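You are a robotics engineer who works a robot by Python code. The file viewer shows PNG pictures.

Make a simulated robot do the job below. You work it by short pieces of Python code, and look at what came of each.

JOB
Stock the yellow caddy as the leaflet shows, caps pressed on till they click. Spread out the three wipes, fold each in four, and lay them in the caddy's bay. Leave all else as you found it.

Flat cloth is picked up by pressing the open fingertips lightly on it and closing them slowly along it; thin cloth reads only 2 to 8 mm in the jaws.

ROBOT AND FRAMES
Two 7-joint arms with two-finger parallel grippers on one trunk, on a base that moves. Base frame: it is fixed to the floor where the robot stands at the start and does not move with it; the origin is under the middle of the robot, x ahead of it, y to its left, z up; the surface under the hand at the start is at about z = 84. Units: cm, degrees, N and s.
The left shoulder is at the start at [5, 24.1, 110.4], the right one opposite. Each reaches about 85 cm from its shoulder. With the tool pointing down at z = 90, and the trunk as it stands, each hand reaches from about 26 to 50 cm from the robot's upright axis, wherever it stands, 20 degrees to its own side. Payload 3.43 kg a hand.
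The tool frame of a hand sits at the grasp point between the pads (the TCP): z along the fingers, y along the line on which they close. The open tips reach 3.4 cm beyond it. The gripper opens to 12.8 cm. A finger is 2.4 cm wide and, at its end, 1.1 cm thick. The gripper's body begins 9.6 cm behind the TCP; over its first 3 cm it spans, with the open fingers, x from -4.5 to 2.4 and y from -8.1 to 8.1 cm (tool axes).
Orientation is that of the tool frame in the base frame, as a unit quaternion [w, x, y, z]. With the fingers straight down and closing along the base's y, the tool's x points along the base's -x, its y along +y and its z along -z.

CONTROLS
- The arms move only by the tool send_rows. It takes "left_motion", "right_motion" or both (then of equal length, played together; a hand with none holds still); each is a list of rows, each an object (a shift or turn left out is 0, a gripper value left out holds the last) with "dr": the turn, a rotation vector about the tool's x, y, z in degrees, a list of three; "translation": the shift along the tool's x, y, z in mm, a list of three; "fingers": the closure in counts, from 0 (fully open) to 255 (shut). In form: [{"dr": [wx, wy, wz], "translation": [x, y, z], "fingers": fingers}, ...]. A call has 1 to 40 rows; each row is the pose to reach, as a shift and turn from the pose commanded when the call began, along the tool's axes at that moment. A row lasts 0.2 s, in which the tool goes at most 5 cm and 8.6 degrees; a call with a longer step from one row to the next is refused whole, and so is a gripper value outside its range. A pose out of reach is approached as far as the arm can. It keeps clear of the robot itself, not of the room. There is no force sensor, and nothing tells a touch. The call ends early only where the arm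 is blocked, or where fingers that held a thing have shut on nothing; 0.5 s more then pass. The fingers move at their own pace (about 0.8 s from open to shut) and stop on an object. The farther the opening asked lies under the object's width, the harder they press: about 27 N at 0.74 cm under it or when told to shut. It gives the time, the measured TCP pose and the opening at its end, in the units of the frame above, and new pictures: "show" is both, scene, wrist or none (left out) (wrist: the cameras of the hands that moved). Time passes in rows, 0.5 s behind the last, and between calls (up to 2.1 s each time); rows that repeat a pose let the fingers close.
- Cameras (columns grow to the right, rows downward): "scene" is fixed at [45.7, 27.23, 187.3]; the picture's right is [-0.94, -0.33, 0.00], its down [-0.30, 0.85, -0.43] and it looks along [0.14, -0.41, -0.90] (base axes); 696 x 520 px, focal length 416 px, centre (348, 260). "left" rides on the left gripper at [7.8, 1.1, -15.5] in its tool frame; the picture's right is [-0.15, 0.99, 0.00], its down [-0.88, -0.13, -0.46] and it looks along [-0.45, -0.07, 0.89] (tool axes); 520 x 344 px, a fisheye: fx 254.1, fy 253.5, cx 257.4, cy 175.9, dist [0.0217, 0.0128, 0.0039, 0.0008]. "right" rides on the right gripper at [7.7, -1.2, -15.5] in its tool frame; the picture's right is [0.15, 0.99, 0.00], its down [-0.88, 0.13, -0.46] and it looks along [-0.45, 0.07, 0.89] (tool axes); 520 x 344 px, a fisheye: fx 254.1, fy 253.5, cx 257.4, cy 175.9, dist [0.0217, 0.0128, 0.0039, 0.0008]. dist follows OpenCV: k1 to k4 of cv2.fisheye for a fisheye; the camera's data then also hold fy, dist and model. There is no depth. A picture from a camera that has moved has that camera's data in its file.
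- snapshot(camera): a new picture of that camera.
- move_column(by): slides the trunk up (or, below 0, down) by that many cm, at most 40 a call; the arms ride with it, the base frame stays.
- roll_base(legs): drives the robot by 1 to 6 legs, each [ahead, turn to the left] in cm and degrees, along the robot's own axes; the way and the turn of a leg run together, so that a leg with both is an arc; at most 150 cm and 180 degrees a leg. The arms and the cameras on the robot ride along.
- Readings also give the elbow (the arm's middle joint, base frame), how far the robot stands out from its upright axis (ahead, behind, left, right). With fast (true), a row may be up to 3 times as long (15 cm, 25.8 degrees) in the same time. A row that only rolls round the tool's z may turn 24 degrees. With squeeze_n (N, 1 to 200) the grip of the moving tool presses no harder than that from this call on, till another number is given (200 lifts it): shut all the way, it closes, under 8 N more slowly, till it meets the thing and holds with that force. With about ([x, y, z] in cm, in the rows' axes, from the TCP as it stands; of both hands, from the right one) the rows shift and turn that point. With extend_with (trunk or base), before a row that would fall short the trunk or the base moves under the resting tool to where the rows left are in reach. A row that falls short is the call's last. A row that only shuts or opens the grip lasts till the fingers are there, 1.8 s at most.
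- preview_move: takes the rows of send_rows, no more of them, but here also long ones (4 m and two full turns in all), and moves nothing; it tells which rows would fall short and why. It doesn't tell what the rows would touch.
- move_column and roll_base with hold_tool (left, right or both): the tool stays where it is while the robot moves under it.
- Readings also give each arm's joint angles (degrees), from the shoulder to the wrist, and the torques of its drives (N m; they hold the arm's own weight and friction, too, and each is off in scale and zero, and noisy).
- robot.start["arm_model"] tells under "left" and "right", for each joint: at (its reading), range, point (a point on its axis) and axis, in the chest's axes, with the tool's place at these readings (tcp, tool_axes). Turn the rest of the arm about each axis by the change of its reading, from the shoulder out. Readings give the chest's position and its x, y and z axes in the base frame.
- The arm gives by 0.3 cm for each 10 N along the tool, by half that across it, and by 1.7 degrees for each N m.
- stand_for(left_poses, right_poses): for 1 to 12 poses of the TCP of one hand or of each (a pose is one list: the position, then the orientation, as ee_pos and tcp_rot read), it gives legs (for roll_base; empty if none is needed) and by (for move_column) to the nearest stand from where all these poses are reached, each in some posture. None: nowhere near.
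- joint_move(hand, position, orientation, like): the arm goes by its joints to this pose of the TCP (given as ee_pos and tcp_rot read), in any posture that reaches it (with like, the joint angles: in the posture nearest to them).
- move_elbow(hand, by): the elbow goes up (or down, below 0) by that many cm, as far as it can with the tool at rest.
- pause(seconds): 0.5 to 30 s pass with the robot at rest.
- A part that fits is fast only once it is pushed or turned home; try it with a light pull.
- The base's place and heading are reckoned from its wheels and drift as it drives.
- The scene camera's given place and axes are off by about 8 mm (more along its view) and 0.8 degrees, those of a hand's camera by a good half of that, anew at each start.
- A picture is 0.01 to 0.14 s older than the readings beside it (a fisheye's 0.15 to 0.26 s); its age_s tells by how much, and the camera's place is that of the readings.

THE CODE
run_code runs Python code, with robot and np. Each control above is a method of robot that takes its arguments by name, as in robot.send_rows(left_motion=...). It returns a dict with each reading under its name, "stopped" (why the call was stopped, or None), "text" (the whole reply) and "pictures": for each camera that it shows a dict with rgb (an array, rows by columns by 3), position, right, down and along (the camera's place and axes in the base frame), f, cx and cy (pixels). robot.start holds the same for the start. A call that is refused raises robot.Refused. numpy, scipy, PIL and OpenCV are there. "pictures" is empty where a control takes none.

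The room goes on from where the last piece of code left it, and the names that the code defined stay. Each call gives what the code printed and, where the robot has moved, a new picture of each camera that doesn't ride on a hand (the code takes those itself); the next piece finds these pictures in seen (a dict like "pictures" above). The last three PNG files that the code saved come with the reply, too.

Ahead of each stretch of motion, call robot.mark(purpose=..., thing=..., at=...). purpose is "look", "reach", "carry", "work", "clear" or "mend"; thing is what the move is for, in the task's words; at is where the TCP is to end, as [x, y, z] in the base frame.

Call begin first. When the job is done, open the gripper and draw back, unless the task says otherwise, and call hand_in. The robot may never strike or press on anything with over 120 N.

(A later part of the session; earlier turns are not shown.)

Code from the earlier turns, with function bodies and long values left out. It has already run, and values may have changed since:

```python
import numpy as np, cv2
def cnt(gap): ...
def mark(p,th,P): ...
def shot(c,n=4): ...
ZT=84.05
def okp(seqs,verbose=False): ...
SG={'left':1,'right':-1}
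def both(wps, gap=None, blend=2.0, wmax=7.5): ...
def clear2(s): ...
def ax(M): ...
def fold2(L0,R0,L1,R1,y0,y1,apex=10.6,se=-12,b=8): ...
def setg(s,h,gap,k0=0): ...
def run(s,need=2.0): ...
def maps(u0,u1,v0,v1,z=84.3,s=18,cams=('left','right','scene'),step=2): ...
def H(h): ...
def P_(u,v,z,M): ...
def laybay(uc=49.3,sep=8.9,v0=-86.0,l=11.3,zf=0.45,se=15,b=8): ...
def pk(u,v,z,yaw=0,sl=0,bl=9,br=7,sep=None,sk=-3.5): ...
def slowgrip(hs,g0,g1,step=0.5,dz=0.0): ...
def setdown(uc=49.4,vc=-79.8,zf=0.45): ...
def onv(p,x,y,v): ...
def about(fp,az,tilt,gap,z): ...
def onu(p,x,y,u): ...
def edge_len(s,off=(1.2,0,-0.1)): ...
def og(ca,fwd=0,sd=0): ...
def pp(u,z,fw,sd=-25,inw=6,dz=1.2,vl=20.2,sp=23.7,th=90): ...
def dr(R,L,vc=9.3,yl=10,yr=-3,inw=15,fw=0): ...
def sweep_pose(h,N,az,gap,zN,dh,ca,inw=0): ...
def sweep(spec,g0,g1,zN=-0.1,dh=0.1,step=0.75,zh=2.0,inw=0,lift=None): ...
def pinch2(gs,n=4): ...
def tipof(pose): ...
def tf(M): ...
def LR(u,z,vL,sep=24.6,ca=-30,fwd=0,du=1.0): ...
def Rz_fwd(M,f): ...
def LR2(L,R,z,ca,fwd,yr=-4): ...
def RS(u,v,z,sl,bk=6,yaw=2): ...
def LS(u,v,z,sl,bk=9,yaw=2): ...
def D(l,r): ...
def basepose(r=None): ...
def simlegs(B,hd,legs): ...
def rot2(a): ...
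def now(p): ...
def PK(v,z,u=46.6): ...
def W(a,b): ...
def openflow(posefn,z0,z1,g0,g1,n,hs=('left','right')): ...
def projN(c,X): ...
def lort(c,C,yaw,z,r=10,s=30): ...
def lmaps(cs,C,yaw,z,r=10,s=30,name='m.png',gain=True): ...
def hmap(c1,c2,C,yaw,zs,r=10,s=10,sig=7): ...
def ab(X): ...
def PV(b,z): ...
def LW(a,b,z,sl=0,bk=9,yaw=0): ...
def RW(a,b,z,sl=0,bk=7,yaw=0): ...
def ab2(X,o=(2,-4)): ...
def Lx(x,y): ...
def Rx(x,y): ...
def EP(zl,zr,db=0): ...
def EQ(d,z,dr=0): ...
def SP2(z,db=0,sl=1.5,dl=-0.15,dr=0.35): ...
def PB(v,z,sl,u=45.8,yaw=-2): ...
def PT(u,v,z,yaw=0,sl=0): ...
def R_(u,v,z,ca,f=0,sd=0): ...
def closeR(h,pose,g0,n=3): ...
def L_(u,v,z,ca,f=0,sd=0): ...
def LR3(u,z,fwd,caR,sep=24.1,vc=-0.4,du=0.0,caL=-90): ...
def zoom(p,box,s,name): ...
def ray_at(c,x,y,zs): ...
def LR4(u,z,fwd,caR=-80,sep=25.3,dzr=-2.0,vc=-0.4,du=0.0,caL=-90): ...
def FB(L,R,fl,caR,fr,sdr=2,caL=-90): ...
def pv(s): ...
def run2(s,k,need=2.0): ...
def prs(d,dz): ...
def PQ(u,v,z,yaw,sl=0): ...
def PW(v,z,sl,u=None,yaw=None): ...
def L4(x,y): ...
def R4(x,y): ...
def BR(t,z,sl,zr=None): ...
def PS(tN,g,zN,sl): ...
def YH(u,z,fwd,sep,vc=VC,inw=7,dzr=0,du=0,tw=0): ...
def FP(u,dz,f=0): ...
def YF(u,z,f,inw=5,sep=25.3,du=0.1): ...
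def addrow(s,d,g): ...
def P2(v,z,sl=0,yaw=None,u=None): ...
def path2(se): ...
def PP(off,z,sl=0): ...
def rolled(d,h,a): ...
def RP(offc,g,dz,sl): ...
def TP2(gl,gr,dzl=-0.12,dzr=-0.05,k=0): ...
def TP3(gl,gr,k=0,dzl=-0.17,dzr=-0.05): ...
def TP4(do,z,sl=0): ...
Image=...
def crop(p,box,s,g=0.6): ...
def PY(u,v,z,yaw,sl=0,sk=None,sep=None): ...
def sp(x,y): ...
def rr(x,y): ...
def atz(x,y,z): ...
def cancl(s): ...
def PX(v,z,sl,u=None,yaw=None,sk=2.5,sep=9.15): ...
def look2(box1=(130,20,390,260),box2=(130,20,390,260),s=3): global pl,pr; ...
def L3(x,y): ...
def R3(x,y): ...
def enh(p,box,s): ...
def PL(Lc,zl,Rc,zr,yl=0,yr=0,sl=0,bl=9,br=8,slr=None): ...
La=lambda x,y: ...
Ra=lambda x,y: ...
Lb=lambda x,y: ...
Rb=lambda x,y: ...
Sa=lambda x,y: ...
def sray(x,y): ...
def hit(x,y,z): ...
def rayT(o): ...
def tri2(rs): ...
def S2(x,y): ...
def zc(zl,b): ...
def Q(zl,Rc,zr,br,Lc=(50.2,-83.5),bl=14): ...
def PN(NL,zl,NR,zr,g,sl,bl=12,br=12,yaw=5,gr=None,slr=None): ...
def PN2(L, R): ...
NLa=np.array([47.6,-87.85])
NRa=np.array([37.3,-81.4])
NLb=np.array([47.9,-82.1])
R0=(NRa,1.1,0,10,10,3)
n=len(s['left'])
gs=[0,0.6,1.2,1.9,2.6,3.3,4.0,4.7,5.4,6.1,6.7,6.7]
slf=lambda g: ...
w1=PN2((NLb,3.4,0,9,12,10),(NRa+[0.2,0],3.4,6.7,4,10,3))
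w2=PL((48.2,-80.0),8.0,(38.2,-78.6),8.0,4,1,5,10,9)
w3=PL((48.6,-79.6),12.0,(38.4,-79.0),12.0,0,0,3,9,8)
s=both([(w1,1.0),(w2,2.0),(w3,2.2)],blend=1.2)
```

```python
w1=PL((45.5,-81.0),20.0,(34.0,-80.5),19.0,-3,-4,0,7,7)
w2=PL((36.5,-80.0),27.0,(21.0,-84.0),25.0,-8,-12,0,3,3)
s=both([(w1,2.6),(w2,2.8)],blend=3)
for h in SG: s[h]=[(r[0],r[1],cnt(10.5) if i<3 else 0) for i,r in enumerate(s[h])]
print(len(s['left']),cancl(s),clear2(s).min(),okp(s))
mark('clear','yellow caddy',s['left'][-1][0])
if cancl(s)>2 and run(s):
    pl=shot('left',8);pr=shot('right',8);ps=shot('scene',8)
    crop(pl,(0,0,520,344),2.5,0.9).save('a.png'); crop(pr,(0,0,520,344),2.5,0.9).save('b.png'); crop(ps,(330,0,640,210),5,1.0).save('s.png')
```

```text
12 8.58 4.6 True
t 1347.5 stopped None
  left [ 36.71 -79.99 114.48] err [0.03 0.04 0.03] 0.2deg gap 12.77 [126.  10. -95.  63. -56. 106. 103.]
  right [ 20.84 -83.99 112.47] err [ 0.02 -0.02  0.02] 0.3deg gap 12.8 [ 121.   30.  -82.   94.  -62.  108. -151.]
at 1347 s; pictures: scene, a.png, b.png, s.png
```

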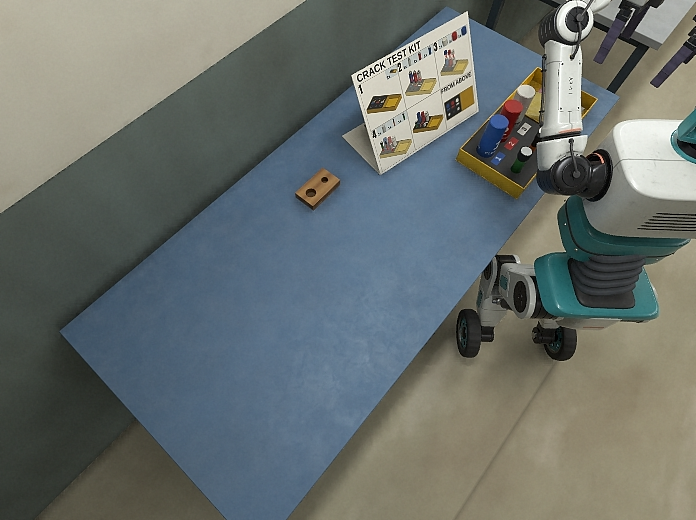

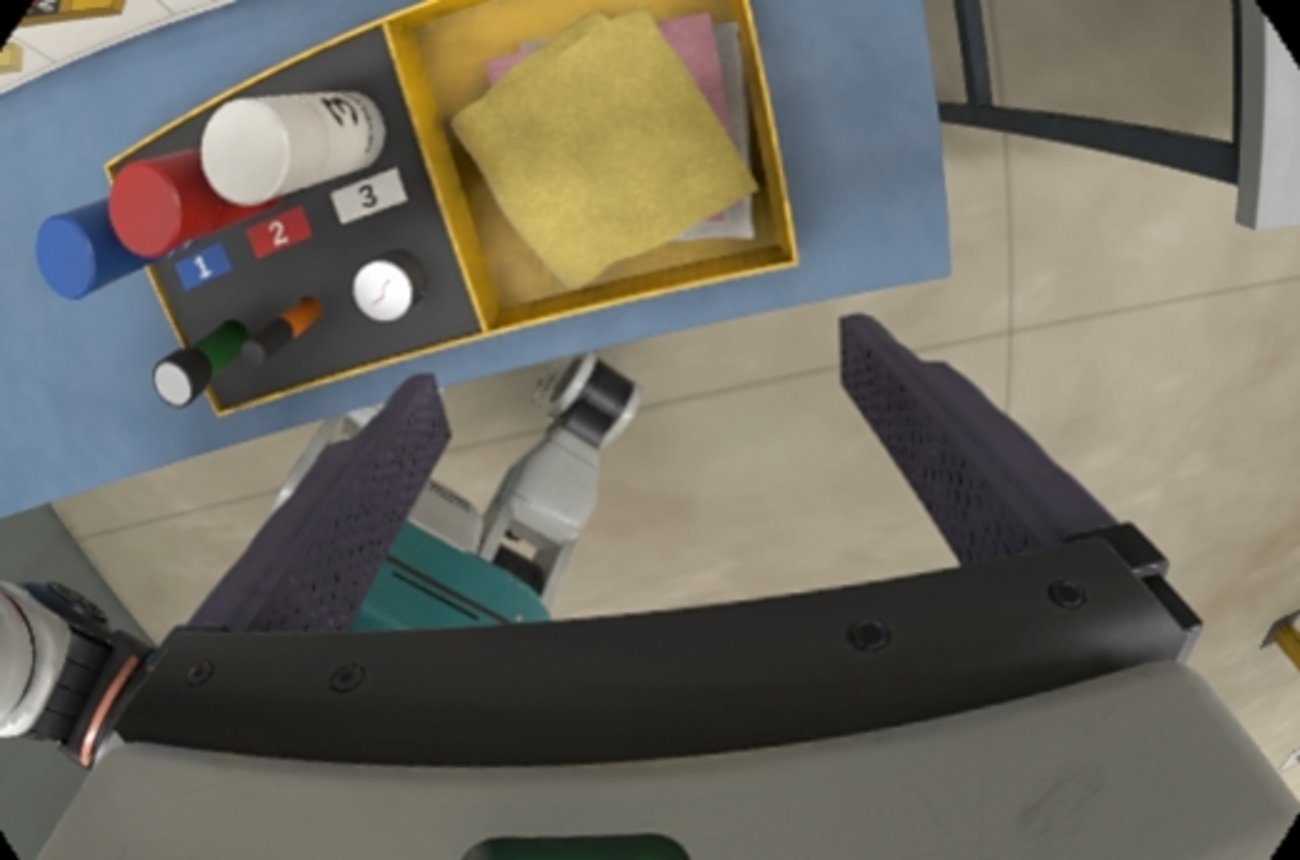

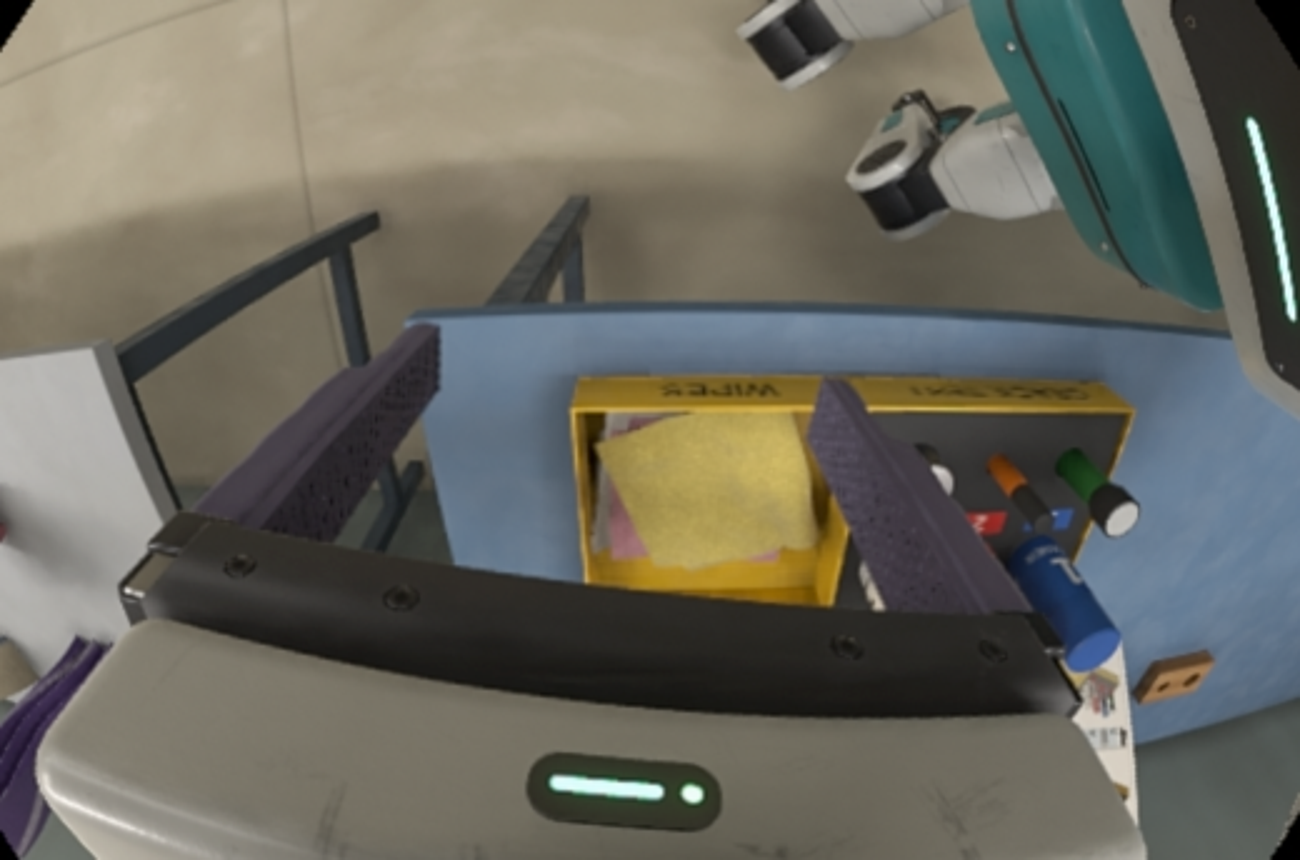

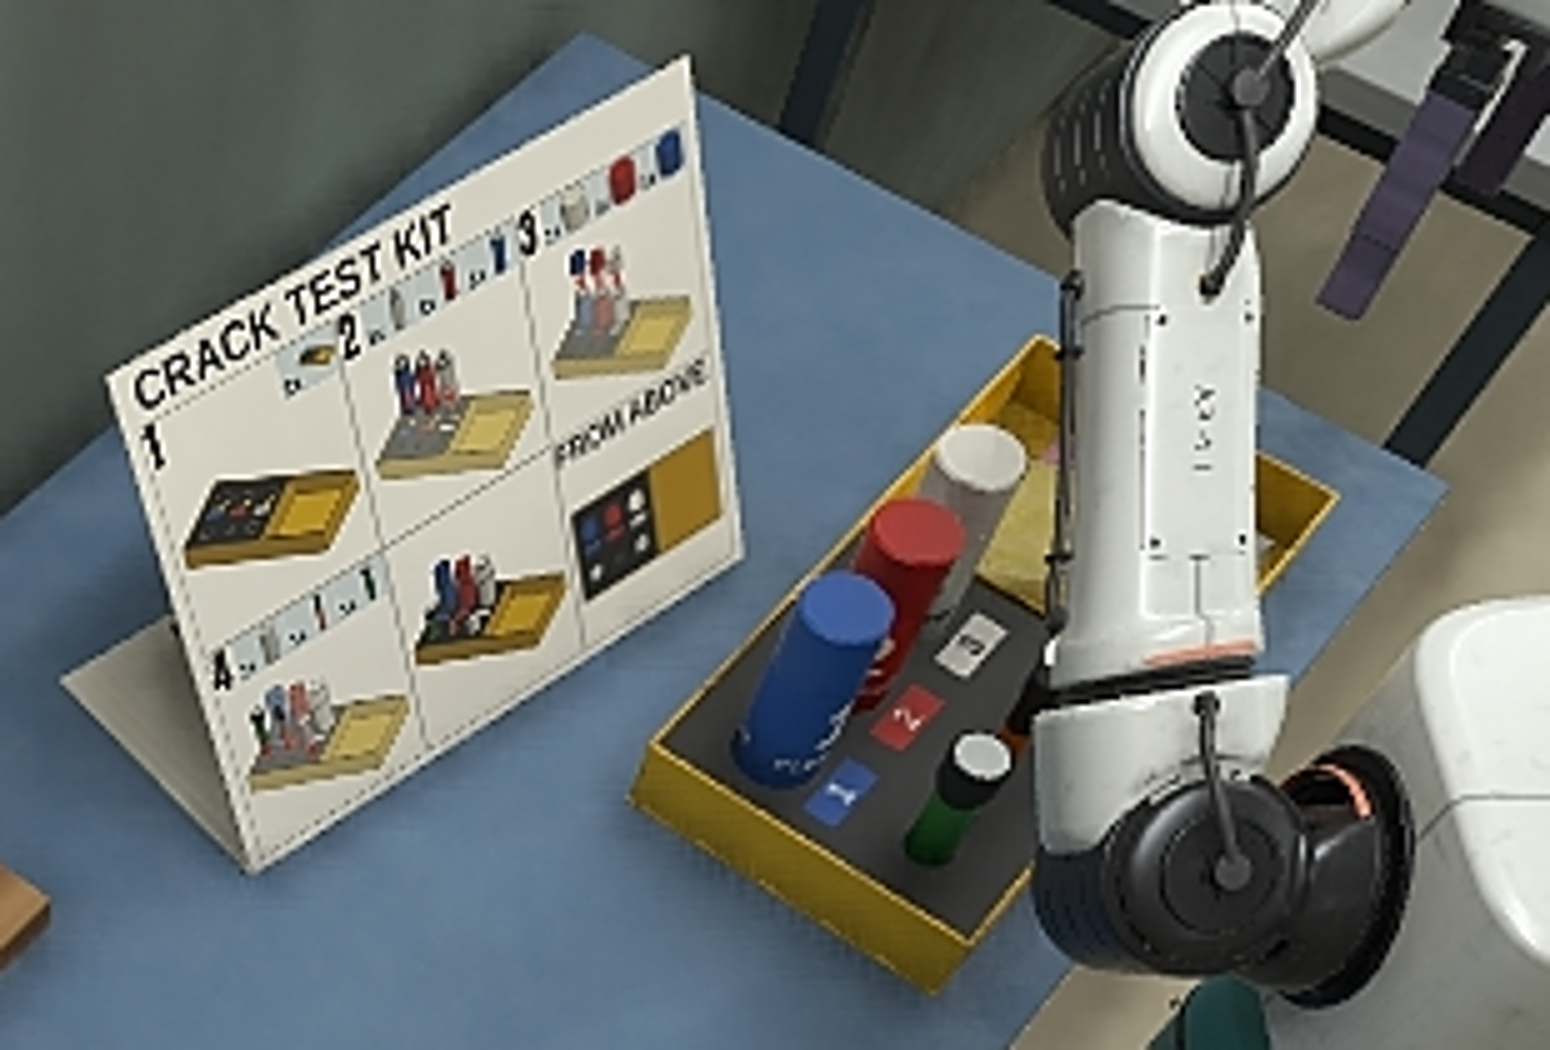

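```python
p0=robot.start['pictures']['scene']
A=Image.fromarray(np.array(p0['rgb']).astype('uint8'));B_=Image.fromarray(ps['rgb'].astype('uint8'))
im=Image.new('RGB',(1392,520));im.paste(A,(0,0));im.paste(B_,(696,0));im.save('a.png')
Image.blend(A,B_,0.5).crop((270,0,640,230)).resize((1480,920),Image.BICUBIC).save('b.png')
```

```text
at 1347 s; pictures: a.png, b.png
```

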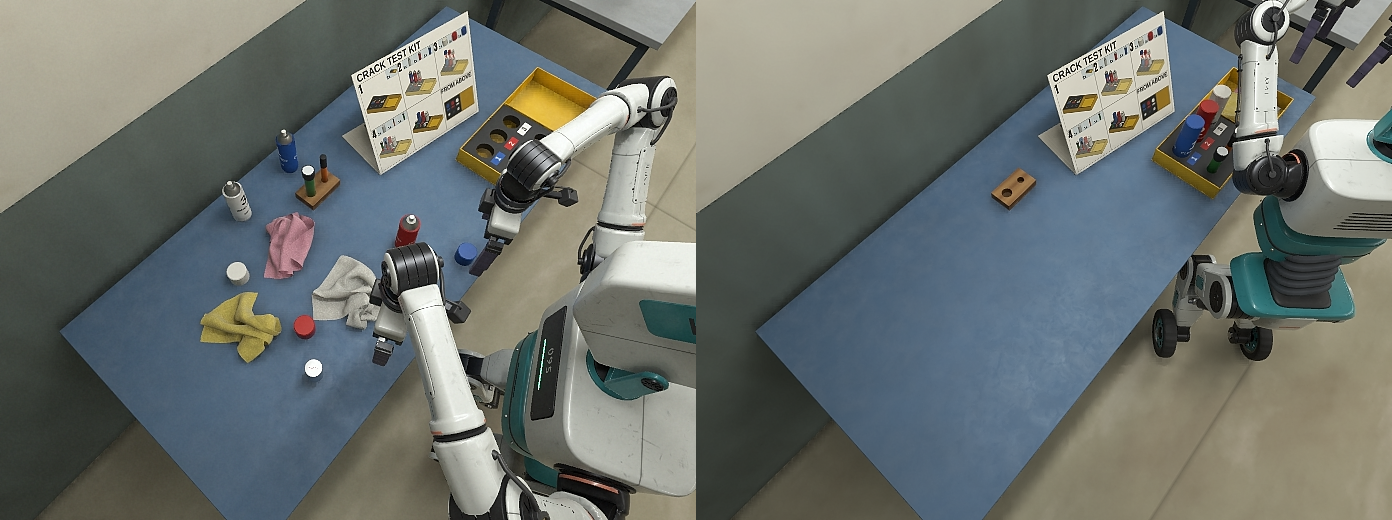

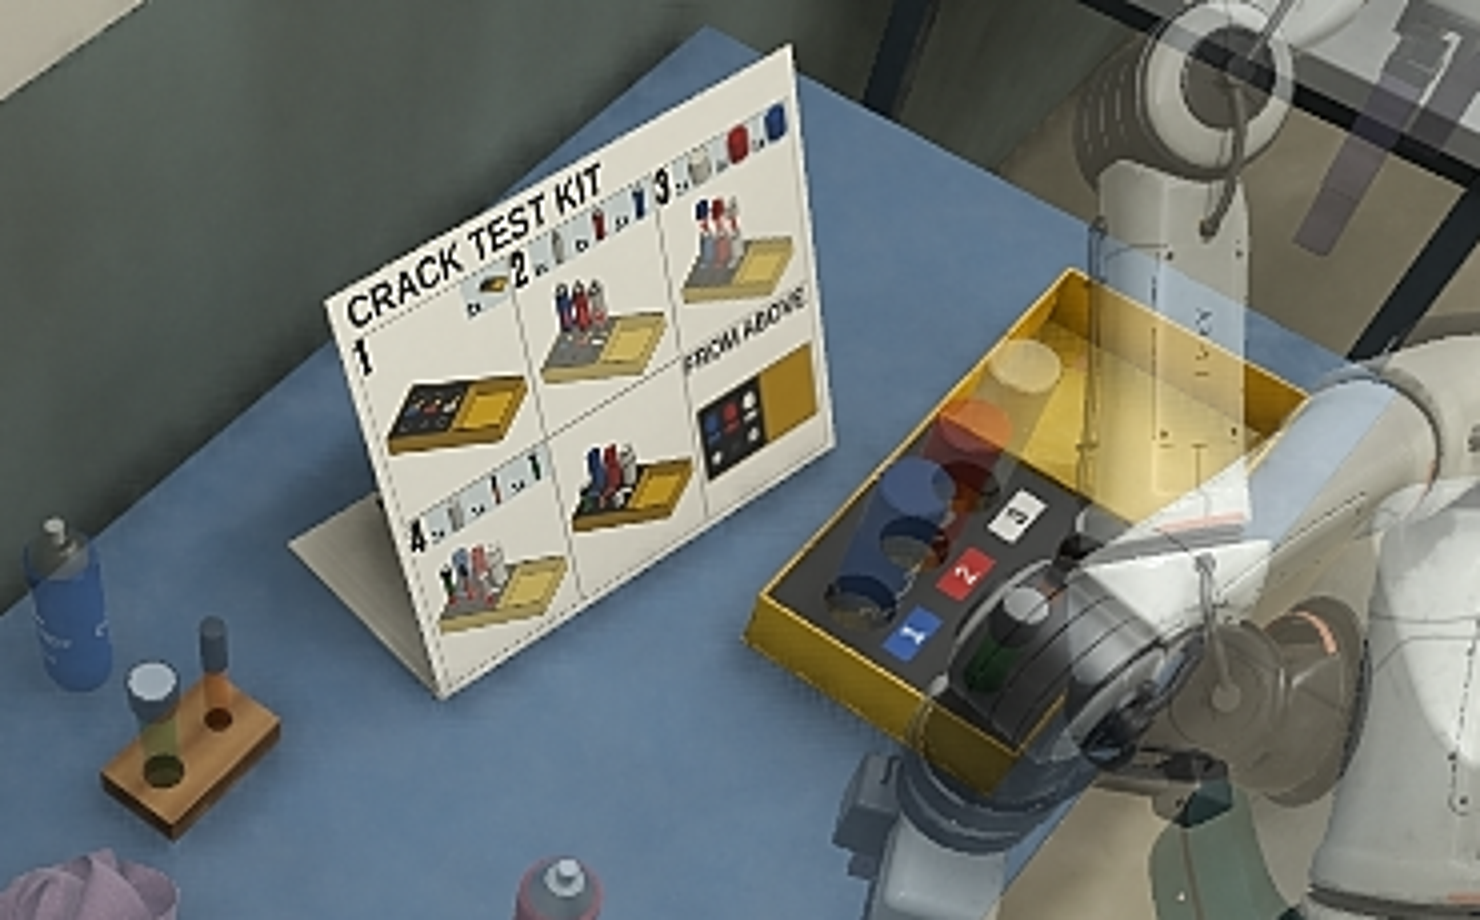

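Request:
hand_in()

```text
Handed in.
```

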